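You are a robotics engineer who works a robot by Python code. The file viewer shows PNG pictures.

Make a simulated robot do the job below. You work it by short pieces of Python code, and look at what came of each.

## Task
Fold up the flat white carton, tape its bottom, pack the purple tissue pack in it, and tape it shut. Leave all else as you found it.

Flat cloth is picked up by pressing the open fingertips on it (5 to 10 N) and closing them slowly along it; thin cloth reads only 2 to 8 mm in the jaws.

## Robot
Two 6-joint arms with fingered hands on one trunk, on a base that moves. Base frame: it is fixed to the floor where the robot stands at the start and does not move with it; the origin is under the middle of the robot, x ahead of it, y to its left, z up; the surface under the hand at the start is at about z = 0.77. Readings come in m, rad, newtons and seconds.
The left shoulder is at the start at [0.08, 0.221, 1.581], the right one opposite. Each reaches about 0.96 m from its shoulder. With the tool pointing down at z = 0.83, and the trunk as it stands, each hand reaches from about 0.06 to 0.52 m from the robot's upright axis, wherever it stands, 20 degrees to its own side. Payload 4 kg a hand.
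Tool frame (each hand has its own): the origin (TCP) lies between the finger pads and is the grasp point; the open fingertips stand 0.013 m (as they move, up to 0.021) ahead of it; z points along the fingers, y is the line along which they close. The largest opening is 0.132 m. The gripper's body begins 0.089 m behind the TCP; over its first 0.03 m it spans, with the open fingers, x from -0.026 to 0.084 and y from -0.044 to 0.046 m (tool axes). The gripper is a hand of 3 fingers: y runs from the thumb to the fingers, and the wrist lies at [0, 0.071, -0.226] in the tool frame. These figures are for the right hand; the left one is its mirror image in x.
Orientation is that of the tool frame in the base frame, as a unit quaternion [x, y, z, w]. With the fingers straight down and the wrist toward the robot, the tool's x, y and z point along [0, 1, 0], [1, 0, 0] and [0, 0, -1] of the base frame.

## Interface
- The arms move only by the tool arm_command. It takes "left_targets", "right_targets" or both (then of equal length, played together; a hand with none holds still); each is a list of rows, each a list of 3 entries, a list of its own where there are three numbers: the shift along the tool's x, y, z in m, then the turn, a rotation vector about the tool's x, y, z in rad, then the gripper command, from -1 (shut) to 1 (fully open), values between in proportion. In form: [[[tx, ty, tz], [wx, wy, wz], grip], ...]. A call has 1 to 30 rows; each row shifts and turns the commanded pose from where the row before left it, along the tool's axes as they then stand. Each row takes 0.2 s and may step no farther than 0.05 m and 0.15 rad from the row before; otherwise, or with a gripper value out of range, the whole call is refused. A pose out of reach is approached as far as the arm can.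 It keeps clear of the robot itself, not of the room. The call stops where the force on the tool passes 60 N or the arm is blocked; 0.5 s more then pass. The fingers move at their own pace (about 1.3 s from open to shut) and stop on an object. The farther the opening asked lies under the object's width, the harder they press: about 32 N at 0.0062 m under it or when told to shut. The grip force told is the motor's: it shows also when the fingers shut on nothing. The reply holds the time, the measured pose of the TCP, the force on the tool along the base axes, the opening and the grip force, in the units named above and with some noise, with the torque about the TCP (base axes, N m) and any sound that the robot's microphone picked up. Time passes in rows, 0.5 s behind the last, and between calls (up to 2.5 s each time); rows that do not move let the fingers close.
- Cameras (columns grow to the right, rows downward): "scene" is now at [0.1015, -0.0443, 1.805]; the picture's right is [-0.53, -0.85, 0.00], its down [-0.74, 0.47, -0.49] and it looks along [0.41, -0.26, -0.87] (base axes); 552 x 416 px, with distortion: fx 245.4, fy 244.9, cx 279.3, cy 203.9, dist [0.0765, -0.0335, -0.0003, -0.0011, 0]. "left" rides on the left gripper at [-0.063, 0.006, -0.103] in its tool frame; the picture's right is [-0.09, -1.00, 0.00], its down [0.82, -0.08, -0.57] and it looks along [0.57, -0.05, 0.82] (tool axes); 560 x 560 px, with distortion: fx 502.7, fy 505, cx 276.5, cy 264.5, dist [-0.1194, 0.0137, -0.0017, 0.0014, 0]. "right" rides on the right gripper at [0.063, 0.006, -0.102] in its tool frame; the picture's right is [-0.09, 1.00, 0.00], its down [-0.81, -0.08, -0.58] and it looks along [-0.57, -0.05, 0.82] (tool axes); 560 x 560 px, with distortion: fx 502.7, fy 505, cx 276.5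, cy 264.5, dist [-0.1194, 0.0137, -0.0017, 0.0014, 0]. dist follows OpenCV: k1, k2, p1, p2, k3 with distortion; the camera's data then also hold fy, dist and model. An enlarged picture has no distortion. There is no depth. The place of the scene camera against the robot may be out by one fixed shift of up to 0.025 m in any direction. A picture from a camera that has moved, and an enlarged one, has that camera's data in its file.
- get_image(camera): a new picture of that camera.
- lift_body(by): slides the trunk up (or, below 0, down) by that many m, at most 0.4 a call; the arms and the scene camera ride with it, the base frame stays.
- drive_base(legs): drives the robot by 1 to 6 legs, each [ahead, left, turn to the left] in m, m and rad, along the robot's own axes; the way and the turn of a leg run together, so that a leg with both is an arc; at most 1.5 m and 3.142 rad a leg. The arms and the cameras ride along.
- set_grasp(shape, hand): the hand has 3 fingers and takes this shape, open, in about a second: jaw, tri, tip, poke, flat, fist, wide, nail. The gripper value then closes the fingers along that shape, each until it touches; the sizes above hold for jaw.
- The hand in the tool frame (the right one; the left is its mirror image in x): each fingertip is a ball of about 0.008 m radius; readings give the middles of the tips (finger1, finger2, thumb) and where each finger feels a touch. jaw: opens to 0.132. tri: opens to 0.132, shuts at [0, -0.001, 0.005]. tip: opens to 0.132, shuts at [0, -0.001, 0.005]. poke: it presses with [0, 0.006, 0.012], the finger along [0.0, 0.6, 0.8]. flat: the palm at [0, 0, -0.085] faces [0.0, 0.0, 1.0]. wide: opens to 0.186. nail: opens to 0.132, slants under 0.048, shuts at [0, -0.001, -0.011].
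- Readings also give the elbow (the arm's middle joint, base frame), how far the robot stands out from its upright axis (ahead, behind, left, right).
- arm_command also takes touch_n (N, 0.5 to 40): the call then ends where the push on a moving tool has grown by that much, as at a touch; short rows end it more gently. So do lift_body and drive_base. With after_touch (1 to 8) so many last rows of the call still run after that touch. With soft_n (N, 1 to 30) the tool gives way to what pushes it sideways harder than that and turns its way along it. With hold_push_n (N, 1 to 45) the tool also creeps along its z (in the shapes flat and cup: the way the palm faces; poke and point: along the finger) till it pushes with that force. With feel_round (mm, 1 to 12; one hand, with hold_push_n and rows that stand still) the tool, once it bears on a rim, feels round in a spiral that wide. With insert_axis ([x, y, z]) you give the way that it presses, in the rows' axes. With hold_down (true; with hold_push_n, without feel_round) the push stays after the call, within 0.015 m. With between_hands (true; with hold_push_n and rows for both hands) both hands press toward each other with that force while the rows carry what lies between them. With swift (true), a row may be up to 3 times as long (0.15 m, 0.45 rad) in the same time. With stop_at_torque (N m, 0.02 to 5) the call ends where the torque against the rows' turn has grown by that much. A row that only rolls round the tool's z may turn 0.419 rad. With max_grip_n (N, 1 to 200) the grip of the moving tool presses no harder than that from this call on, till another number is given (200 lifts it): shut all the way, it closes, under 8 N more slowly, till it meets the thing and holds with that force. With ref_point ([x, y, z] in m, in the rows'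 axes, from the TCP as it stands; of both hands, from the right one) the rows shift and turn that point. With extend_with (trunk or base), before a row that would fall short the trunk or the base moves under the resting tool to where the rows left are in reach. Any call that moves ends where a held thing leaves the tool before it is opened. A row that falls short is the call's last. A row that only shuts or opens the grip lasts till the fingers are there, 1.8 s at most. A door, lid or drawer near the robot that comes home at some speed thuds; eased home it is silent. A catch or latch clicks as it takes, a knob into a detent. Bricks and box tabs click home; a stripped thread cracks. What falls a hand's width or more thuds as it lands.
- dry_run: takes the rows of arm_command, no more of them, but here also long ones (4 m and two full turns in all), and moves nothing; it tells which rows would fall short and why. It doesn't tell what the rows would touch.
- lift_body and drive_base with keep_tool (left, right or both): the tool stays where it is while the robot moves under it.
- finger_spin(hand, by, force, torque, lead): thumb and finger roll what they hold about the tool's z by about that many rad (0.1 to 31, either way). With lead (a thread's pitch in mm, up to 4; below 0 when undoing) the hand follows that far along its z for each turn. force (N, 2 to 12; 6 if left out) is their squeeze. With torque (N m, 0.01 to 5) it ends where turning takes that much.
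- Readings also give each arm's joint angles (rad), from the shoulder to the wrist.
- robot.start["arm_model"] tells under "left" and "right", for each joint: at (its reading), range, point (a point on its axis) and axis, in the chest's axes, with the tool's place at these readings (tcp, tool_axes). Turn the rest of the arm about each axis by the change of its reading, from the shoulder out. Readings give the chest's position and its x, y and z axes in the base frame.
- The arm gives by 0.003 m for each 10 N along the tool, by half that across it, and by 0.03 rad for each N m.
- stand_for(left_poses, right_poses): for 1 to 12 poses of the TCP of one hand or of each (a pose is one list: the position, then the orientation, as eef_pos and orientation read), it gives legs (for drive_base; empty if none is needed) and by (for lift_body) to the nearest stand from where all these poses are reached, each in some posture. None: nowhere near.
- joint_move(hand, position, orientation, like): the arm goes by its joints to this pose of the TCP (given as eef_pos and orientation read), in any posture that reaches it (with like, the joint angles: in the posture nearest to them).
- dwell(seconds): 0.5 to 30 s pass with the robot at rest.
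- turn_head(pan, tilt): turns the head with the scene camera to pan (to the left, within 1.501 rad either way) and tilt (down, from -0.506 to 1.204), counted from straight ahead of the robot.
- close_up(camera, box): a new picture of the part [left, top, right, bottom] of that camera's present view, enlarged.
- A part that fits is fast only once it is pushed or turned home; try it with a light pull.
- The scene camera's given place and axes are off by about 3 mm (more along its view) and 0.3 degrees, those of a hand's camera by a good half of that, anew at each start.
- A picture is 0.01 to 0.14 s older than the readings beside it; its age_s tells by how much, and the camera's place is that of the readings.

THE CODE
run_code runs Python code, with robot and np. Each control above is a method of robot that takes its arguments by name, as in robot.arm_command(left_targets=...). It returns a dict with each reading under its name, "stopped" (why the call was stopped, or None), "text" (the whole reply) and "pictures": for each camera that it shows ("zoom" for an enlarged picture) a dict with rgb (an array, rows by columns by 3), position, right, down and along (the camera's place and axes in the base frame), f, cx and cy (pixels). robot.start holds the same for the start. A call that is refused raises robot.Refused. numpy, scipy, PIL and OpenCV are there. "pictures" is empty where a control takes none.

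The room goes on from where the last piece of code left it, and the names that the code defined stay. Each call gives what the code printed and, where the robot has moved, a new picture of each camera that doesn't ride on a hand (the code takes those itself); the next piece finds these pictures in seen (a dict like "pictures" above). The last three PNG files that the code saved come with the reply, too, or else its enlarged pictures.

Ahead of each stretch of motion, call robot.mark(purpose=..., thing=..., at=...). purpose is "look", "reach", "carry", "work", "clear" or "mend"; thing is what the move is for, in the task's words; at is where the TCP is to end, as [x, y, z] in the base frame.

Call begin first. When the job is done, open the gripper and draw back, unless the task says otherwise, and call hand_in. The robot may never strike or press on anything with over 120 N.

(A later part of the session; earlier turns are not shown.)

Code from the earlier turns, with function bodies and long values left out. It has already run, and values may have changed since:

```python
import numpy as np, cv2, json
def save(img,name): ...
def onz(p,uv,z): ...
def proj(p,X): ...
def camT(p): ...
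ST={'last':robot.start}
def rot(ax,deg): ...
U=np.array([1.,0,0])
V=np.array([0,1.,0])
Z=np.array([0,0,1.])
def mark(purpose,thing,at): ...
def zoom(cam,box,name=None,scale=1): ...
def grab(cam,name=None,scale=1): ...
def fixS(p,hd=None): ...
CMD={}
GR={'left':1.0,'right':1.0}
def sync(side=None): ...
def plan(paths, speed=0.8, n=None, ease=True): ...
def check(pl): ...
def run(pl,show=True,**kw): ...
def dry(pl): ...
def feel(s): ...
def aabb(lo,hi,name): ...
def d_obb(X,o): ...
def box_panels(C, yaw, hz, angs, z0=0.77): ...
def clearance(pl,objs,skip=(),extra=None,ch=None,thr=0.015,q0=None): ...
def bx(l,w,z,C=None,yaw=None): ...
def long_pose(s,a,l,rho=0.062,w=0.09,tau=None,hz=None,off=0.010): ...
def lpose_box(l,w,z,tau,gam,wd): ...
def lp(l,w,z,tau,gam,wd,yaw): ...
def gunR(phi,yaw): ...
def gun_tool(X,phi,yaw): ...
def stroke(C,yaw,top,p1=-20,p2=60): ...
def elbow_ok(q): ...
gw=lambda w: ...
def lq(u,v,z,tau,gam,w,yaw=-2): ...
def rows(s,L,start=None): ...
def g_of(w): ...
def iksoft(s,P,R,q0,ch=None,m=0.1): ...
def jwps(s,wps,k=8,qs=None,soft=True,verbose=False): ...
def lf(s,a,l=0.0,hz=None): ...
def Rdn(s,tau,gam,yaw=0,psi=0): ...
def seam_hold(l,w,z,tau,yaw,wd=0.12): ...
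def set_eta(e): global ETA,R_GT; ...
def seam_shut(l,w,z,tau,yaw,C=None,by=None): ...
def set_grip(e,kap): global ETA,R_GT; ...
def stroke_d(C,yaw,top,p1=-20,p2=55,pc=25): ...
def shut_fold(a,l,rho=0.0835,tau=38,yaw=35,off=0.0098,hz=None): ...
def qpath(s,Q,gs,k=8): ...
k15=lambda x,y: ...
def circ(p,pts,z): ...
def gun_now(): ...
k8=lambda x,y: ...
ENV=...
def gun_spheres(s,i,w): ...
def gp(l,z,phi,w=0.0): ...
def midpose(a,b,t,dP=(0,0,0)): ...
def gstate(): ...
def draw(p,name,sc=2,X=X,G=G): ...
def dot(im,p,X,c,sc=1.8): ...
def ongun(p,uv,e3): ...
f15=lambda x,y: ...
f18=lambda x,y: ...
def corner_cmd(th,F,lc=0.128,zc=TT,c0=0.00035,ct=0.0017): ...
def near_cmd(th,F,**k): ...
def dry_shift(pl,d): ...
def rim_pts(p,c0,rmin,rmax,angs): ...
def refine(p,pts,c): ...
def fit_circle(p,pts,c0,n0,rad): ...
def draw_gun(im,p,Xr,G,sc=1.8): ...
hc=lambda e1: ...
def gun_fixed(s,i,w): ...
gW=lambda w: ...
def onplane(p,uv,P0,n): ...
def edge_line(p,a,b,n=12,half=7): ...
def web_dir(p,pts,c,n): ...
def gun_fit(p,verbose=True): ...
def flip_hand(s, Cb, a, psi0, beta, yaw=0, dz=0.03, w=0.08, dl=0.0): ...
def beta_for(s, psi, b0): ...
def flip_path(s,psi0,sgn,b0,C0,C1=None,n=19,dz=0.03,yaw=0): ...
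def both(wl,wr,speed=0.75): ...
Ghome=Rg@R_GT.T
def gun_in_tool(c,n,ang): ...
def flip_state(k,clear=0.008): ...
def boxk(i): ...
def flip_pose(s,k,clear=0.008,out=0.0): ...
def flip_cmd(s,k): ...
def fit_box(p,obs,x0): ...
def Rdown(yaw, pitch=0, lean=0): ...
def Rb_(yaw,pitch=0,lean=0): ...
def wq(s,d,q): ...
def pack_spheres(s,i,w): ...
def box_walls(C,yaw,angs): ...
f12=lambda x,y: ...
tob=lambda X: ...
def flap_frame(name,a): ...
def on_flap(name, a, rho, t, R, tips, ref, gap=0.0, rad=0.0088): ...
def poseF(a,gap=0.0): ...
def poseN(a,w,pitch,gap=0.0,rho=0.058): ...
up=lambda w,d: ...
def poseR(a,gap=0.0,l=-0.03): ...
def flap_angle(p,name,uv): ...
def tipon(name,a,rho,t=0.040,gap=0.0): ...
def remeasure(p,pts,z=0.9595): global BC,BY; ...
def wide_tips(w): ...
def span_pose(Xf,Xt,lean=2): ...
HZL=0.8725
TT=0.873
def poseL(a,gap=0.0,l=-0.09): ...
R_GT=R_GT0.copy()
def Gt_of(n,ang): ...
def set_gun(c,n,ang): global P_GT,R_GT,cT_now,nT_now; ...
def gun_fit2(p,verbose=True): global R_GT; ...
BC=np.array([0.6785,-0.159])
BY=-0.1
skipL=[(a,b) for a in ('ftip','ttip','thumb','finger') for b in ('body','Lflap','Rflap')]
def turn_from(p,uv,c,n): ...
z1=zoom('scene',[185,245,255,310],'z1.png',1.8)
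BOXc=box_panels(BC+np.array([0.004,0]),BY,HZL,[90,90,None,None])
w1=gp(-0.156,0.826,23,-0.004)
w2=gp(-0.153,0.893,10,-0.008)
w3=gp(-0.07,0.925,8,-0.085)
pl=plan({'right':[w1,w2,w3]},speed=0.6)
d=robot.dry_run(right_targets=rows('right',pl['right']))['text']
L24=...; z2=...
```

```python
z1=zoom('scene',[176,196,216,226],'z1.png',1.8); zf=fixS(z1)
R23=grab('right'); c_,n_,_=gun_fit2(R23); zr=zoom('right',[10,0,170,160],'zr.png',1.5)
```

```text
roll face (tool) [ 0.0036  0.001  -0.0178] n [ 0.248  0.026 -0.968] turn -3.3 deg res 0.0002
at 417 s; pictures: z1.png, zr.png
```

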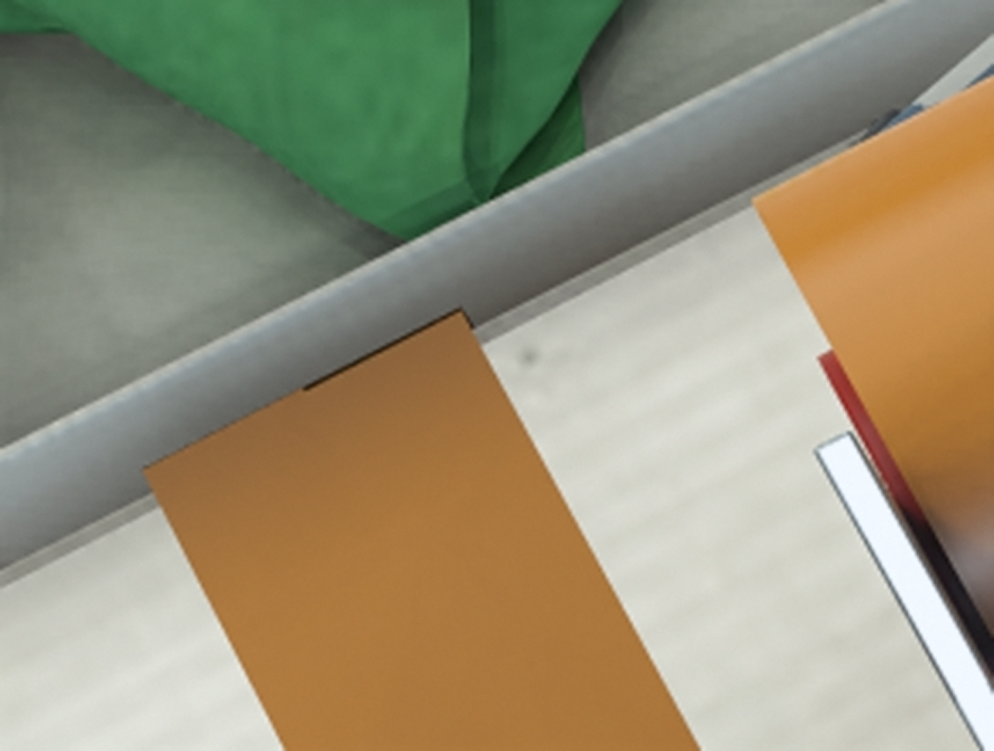

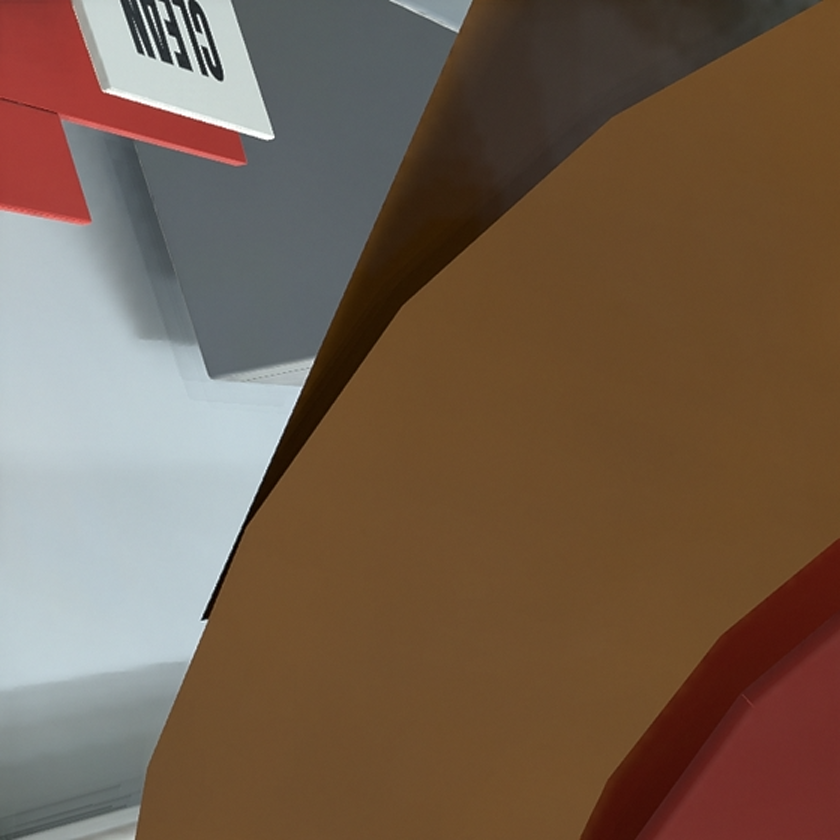

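```python
a_=turn_from(zr,[f15(202,619),f15(303,385),f15(473,0)],c_,n_); print(a_); set_gun(c_,n_,a_)
face=np.array([0.689,-0.6995,0.8183]); Rput=Ghome@R_GT; Pput=face-Rput@c_; print(Pput,Rput[:,2],Rput[:,1])
sync(); CMD['left']=(CMD['left'][0]-np.array([0,0,0.004]),CMD['left'][1])
Plook,Rlook=bx(0.20,-0.01,0.935),Rb_(188,3,-4)
wl=jwps('left',[(CMD['left'][0]+np.array([0.005,0.005,0.03]),rot(U,-4)@CMD['left'][1],-1),(bx(0.08,0.04,0.955),Rb_(240,10,-20),-1),(Plook,Rlook,-1)])
wr=jwps('right',[(np.array([0.66,-0.42,1.01]),rot(U,-38)@gp(0,0,40)[1],-1),(np.array([0.68,-0.62,0.93]),rot(U,12)@rot(Z,5)@Rput,-1),(Pput+np.array([0,0,0.06]),Rput,-1)],verbose=True)
pl=both(wl,wr,speed=0.8); check(pl); clearance(pl,ENV+BOXc,extra=gun_spheres,thr=0.02); dry(pl)
cam=Plook+Rlook@np.array([-0.063,0.006,-0.103]); pp=dict(L24); pp.update(position=cam,right=Rlook@np.array([-0.09,-1,0]),down=Rlook@np.array([0.82,-0.08,-0.57]),along=Rlook@np.array([0.57,-0.05,0.82]))
print(proj(pp,[bx(0.132,w,z) for w in (-0.024,0.024) for z in (0.873,0.775)]).round(0))
```

```text
-3.676537550108627
[ 0.6901 -0.6993  0.8001] [ 0.2315 -0.0935 -0.9683] [-0.2774 -0.9604  0.0265]
  wp 0 [ 0.59 -0.    2.03 -2.    1.6  -0.47] tilt off 0 deg pos off 0.000
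  wp 1 [ 0.8   0.18  1.72 -2.2   1.91 -1.81] tilt off 10 deg pos off 0.000
 check left n 22 maxerr 0.0001 minmargin 0.10 maxdq 0.09 end q [-0.41  0.53  1.26 -0.35 -1.13 -2.52]
 check right n 22 maxerr 0.0002 minmargin 0.10 maxdq 0.16 end q [ 0.82  0.33  1.35 -2.43  1.82 -2.08]
   clr ('left', 'ftip', 'body') (0.0106, 0)
   clr ('left', 'thumb', 'body') (0.011, 0)
   clr ('left', 'ttip', 'body') (0.0114, 0)
   clr ('left', 'ftip', 'Lflap') (0.005, 0)
   clr ('left', 'thumb', 'Lflap') (0.0054, 0)
   clr ('left', 'ttip', 'Lflap') (0.0058, 0)
   clr arms (0.1127, 0, 'finger', 'roller')
every row is in reach
left fingertips at the last pose, as now bent (base frame): [[0.79, -0.397, 0.924], [0.785, -0.42, 0.926], [0.793, -0.409, 0.93]]
right fingertips at the last pose, as now bent (base frame): [[0.447, -0.92, 0.862], [0.427, -0.907, 0.857], [0.499, -0.815, 0.857]]
[[ 66. 127.]
 [126.  45.]
 [ 68. -24.]
 [135. -61.]]
at 417 s; pictures: scene
```

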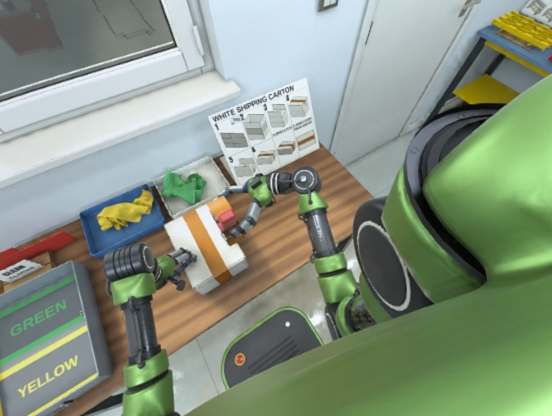

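```python
Plook=bx(0.195,0.028,0.93)
wl=jwps('left',[(CMD['left'][0]+np.array([0.005,0.005,0.03]),rot(U,-4)@CMD['left'][1],-1),(bx(0.08,0.055,0.95),Rb_(240,10,-20),-1),(Plook,Rlook,-1)])
pl=both(wl,wr,speed=0.8); check(pl)
d=robot.dry_run(**{s+'_targets':rows(s,L) for s,L in pl.items()})['text']; print(d[:60])
if d.startswith('every'):
    mark('carry','tape gun: back to its place',Pput)
    r=run(pl)
    L25=grab('left','l.png',1.5)
    z2=zoom('scene',[150,185,276,320],'z2.png',1.8); zf2=fixS(z2)
```

```text
check left n 22 maxerr 0.0001 minmargin 0.10 maxdq 0.09 end q [-0.35  0.48  1.34 -0.3  -1.14 -2.59]
 check right n 22 maxerr 0.0002 minmargin 0.10 maxdq 0.16 end q [ 0.82  0.33  1.35 -2.43  1.82 -2.08]
every row is in reach
left fingertips at the last pose, as n
t=422.2 stopped: None | base [ 0.203 -0.158 -0.002] chest z 1.419
  left [ 0.8726 -0.1312  0.9249] z [ 0.05 -0.06 -1.  ] y [-0.99 -0.14 -0.04] F [-0.7 -0.2  0.1] M [-0.   -0.02  0.02] w 0.0 g 6.1 q [-0.36  0.46  1.36 -0.32 -1.15 -2.58]
  right [ 0.6932 -0.6985  0.8623] z [ 0.23 -0.09 -0.97] y [-0.28 -0.96  0.02] F [ 0.5 -1.4 -4.2] M [ 0.07 -0.03 -0.03] w 0.0984 g 31.4 q [ 0.82  0.32  1.39 -2.43  1.84 -2.06]
   ['right_touch: [[0.0132, 0.053, 0.0045], [-0.0111, 0.0526, 0.0051], [0.0005, -0.052, 0.0042]]']
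   err left [-1.   0.2 -5.1] mm [0.8 0.3 0.3]
   err right [3.1 0.8 2.2] mm [0.2 0.1 0. ]
at 422 s; pictures: scene, l.png, z2.png
```

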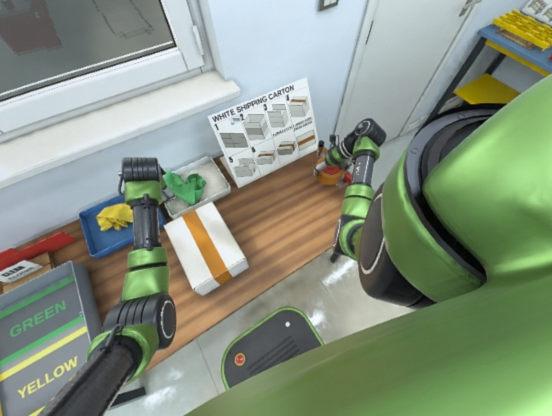

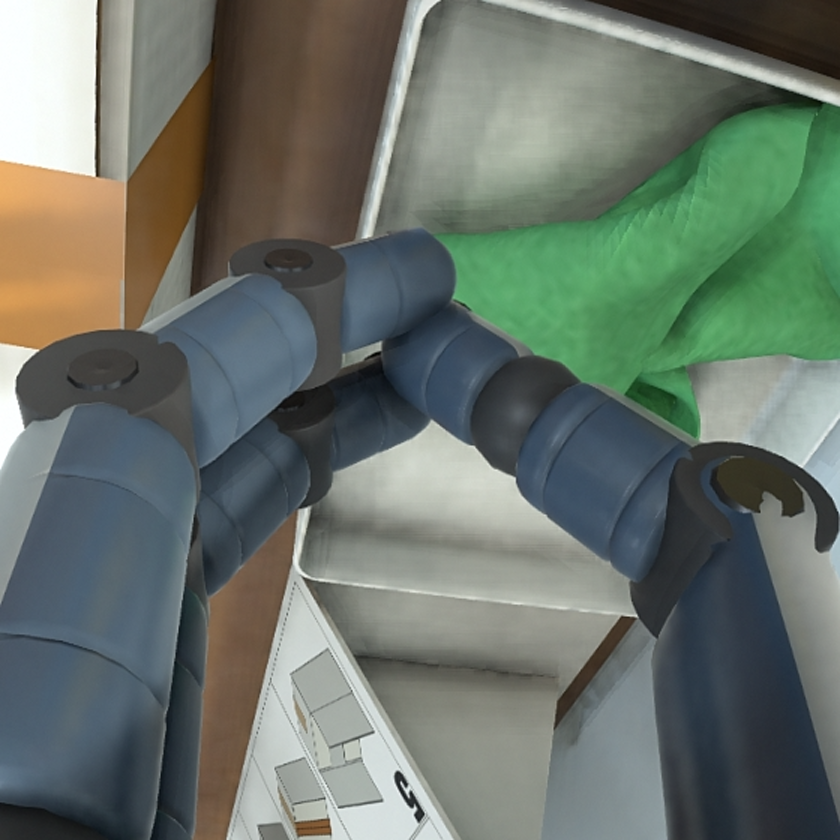

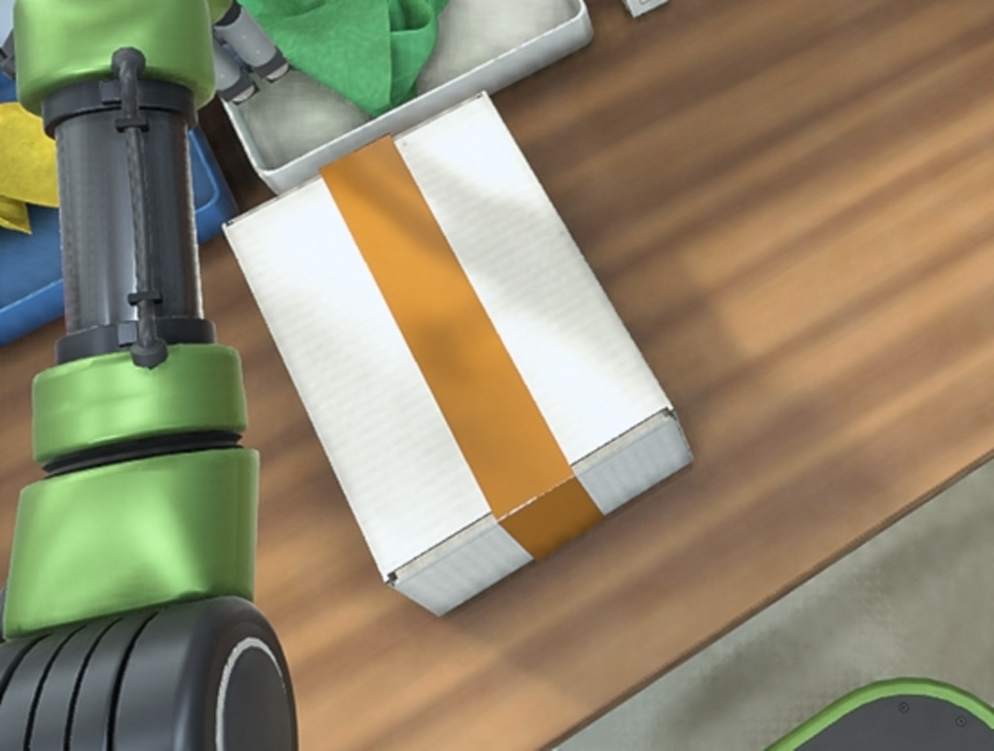

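```python
sync()
wl=[(bx(0.16,0.07,0.985),Rlook,-0.3),(np.array([0.62,0.05,1.02]),Rb_(200,10,-10),1.0)]
wr=[(Pput+np.array([0,0,0.035]),Rput,-1),(Pput+np.array([0,0,0.011]),Rput,-1)]
pl=both(wl,wr,speed=0.7); check(pl); clearance(pl,ENV+BOXc,thr=0.02)
mark('carry','tape gun: back to its place',Pput)
r=run(pl,show=False); print(r['stopped'])
r=run(plan({'right':[(Pput+[0,0,-0.009],Rput,-1)]},n=5,ease=False),touch_n=5)
```

```text
check left n 12 maxerr 0.0002 minmargin 0.07 maxdq 0.13 end q [-0.   -0.25  2.5  -0.11 -1.43 -2.72]
 check right n 12 maxerr 0.0001 minmargin 0.18 maxdq 0.02 end q [ 0.82  0.33  1.21 -2.45  1.72 -2.17]
   clr arms (0.3616, 0, 'forearm', 'forearm')
None
t=426.7 stopped: stopped in row 5 (right hand): the force on the tool changed by as much as was asked; the commanded pose now lies on the row's line, as far along as the tool got | base [ 0.203 -0.158 -0.002] chest z 1.420
  left [0.6186 0.0479 1.02  ] z [ 0.17 -0.17 -0.97] y [-0.93 -0.36 -0.1 ] F [-0.4 -0.1 -0.2] M [0.01 0.   0.01] w 0.1318 g 0.0 q [ 0.   -0.26  2.51 -0.1  -1.43 -2.72]
  right [ 0.688  -0.6987  0.803 ] z [ 0.22 -0.1  -0.97] y [-0.28 -0.96  0.03] F [-0.4  0.6 -1.6] M [-0.02  0.05 -0.04] w 0.0983 g 32.3 q [ 0.83  0.32  1.21 -2.46  1.7  -2.18]
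   ['right_touch: [[0.0124, 0.0529, 0.0052], [-0.0109, 0.0532, 0.0045], [-0.0004, -0.052, 0.0044]]']
   err right [-2.1  0.6 11.9] mm [-0.2  0.4 -0. ]
at 427 s; pictures: scene
```

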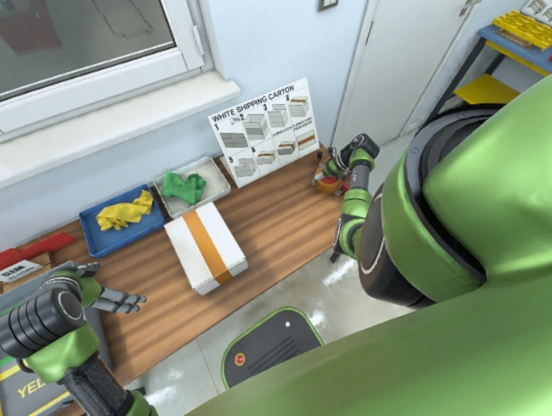

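```python
sync('right'); P_,R_=CMD['right']; GR['right']=1.0
wr=[(P_+np.array([-0.005,0.003,0.05]),R_,1.0),(np.array([0.67,-0.56,0.975]),rot(U,22)@rot(V,-12)@R_,1.0)]
pl=plan({'right':wr},speed=0.6); pl={'right':[(P_,R_,1.0)]*3+pl['right']}; check(pl); clearance(pl,ENV+BOXc,thr=0.015)
d=robot.dry_run(right_targets=rows('right',pl['right']))['text']; print(d[:160])
if d.startswith('every'):
    mark('clear','tape gun',wr[-1][0])
    r=run(pl)
    s=grab('scene','s.png',2)
    z3=zoom('scene',[285,135,385,225],'z3.png',1.6); zf3=fixS(z3)
    s0=camT(robot.start['pictures']['scene']); save(cv2.resize(s0['rgb'],None,fx=2,fy=2,interpolation=cv2.INTER_CUBIC),'s0.png')
```

```text
check right n 13 maxerr 0.0001 minmargin 0.02 maxdq 0.09 end q [ 0.82  0.11  1.85 -1.91  1.94 -1.64]
   clr arms (0.3751, 12, 'forearm', 'forearm')
every row is in reach
right fingertips at the last pose, as now bent (base frame): [[0.465, -0.776, 0.95], [0.448, -0.761, 0.944], [0.515, -0.68, 0.993]]
t=431.5 stopped: None | base [ 0.203 -0.158 -0.002] chest z 1.420
  left [0.6199 0.0483 1.0187] z [ 0.17 -0.17 -0.97] y [-0.93 -0.36 -0.1 ] F [-0.4 -0.1  0.3] M [ 0.01 -0.02  0.  ] w 0.1318 g 0.1 q [ 0.   -0.26  2.51 -0.1  -1.43 -2.72]
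  right [ 0.668  -0.5606  0.9741] z [ 0.43  0.25 -0.87] y [-0.27 -0.88 -0.38] F [-0.1  0.4 -0.5] M [ 0.04 -0.01 -0.02] w 0.1313 g 0.1 q [ 0.84  0.09  1.87 -1.9   1.95 -1.65]
   err right [-2.  -0.6 -0.9] mm [-0.1 -0.4  0.1]
at 431 s; pictures: scene, s.png, z3.png, s0.png
```

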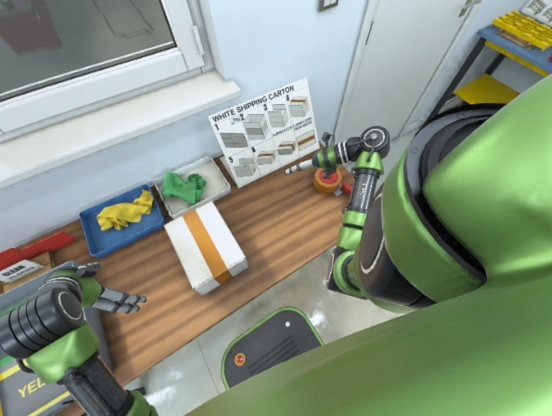

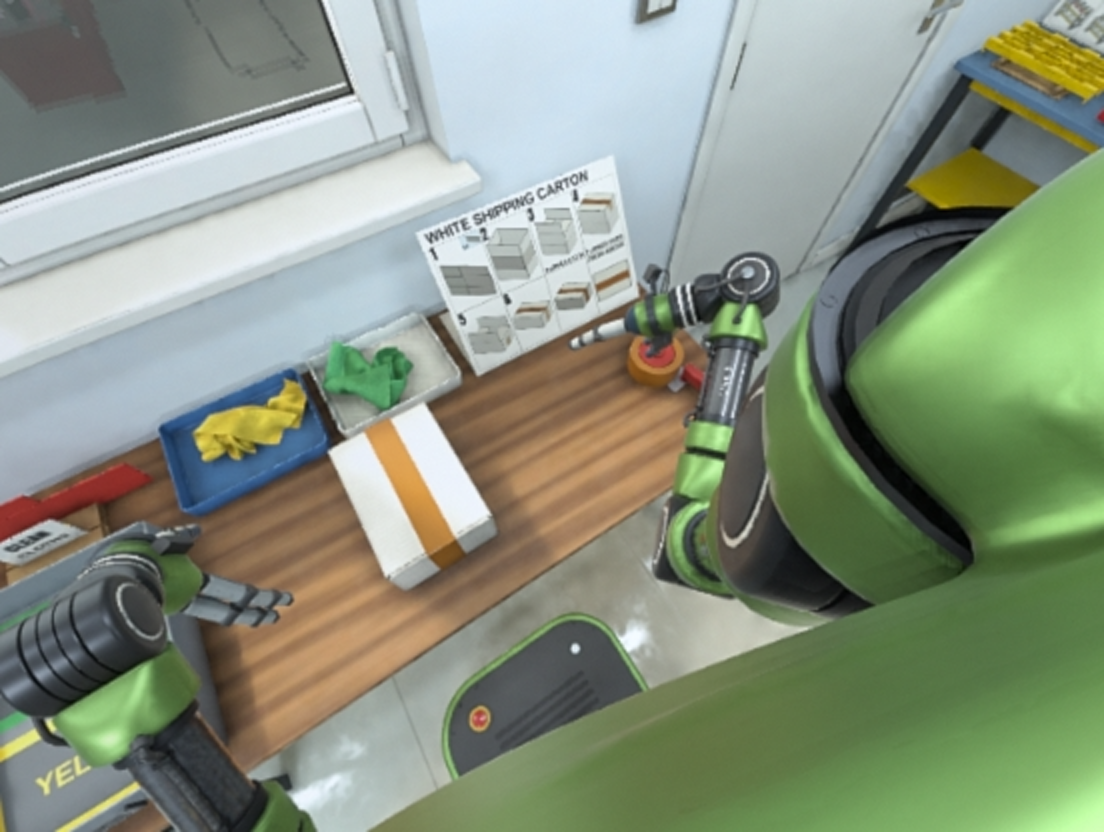

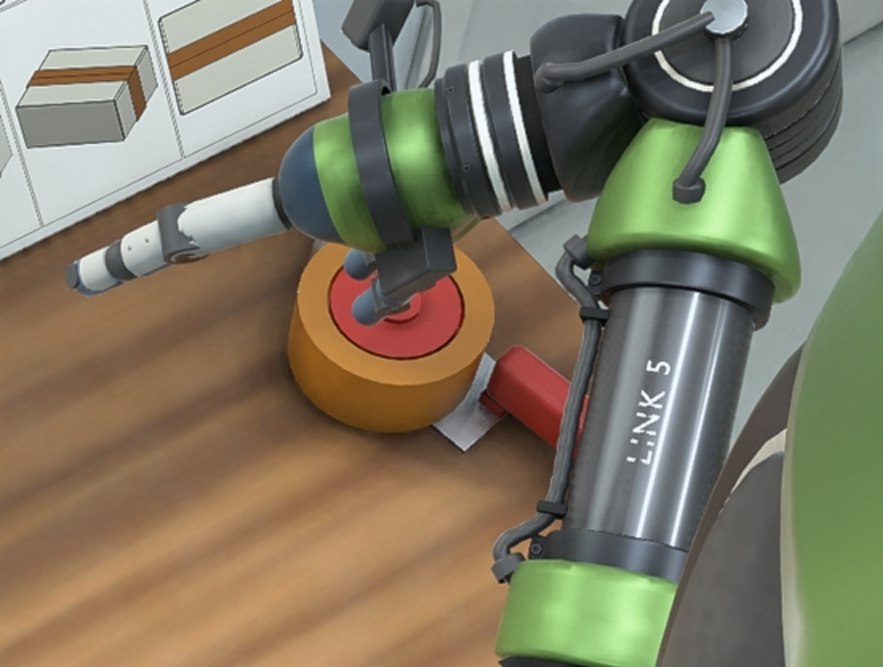

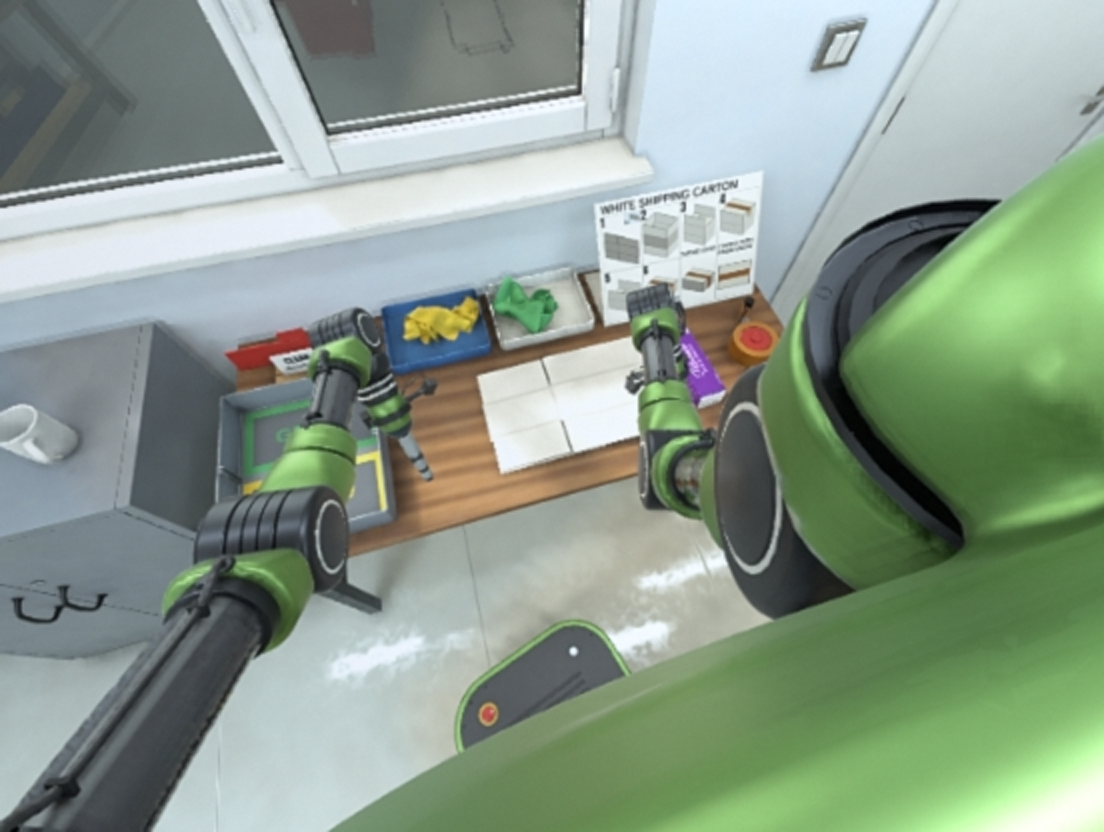

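```python
f16=lambda x,y:((x-0.3)/1.6,(y-0.3)/1.6)
print('roll now',onz(zf3,[f16(397,305)],0.821).round(3),'at start',onz(fixS(s0),[(756/2,338/2)],0.821).round(3))
z2=zoom('scene',[155,195,265,300],'z2.png',1.8)
print([l for l in ST['last']['text'].split('\n') if 'heard' in l or 'press' in l])
```

```text
roll now [[ 0.695 -0.702  0.821]] at start [[ 0.699 -0.702  0.821]]
[]
at 431 s; pictures: z2.png
```

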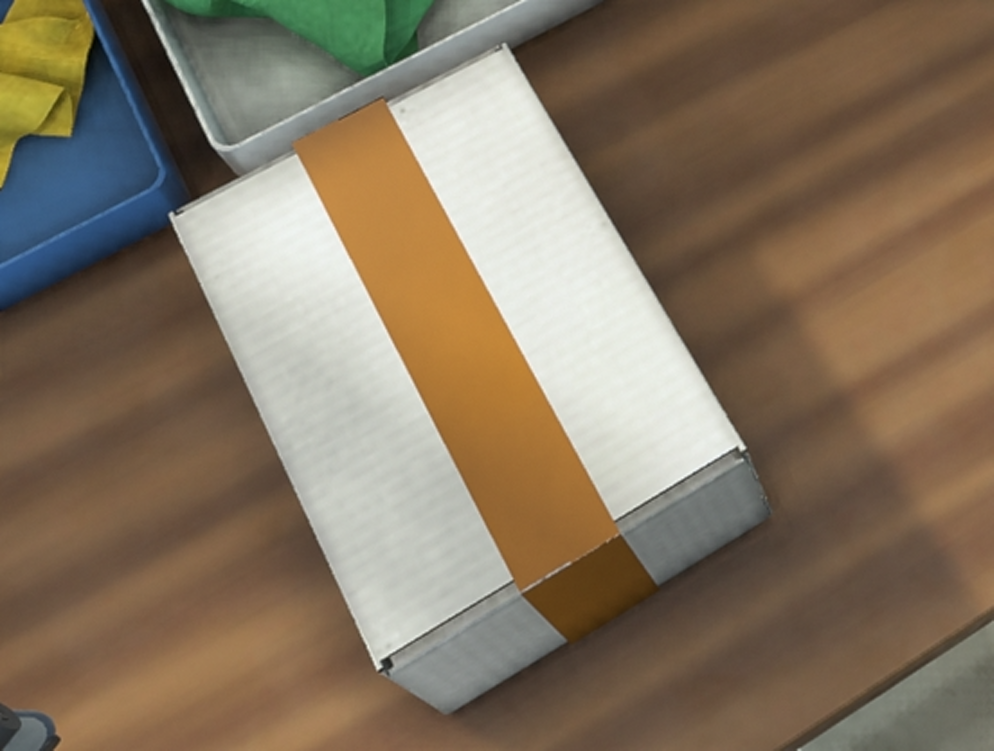

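Request:
hand_in()

```text
Handed in.
```

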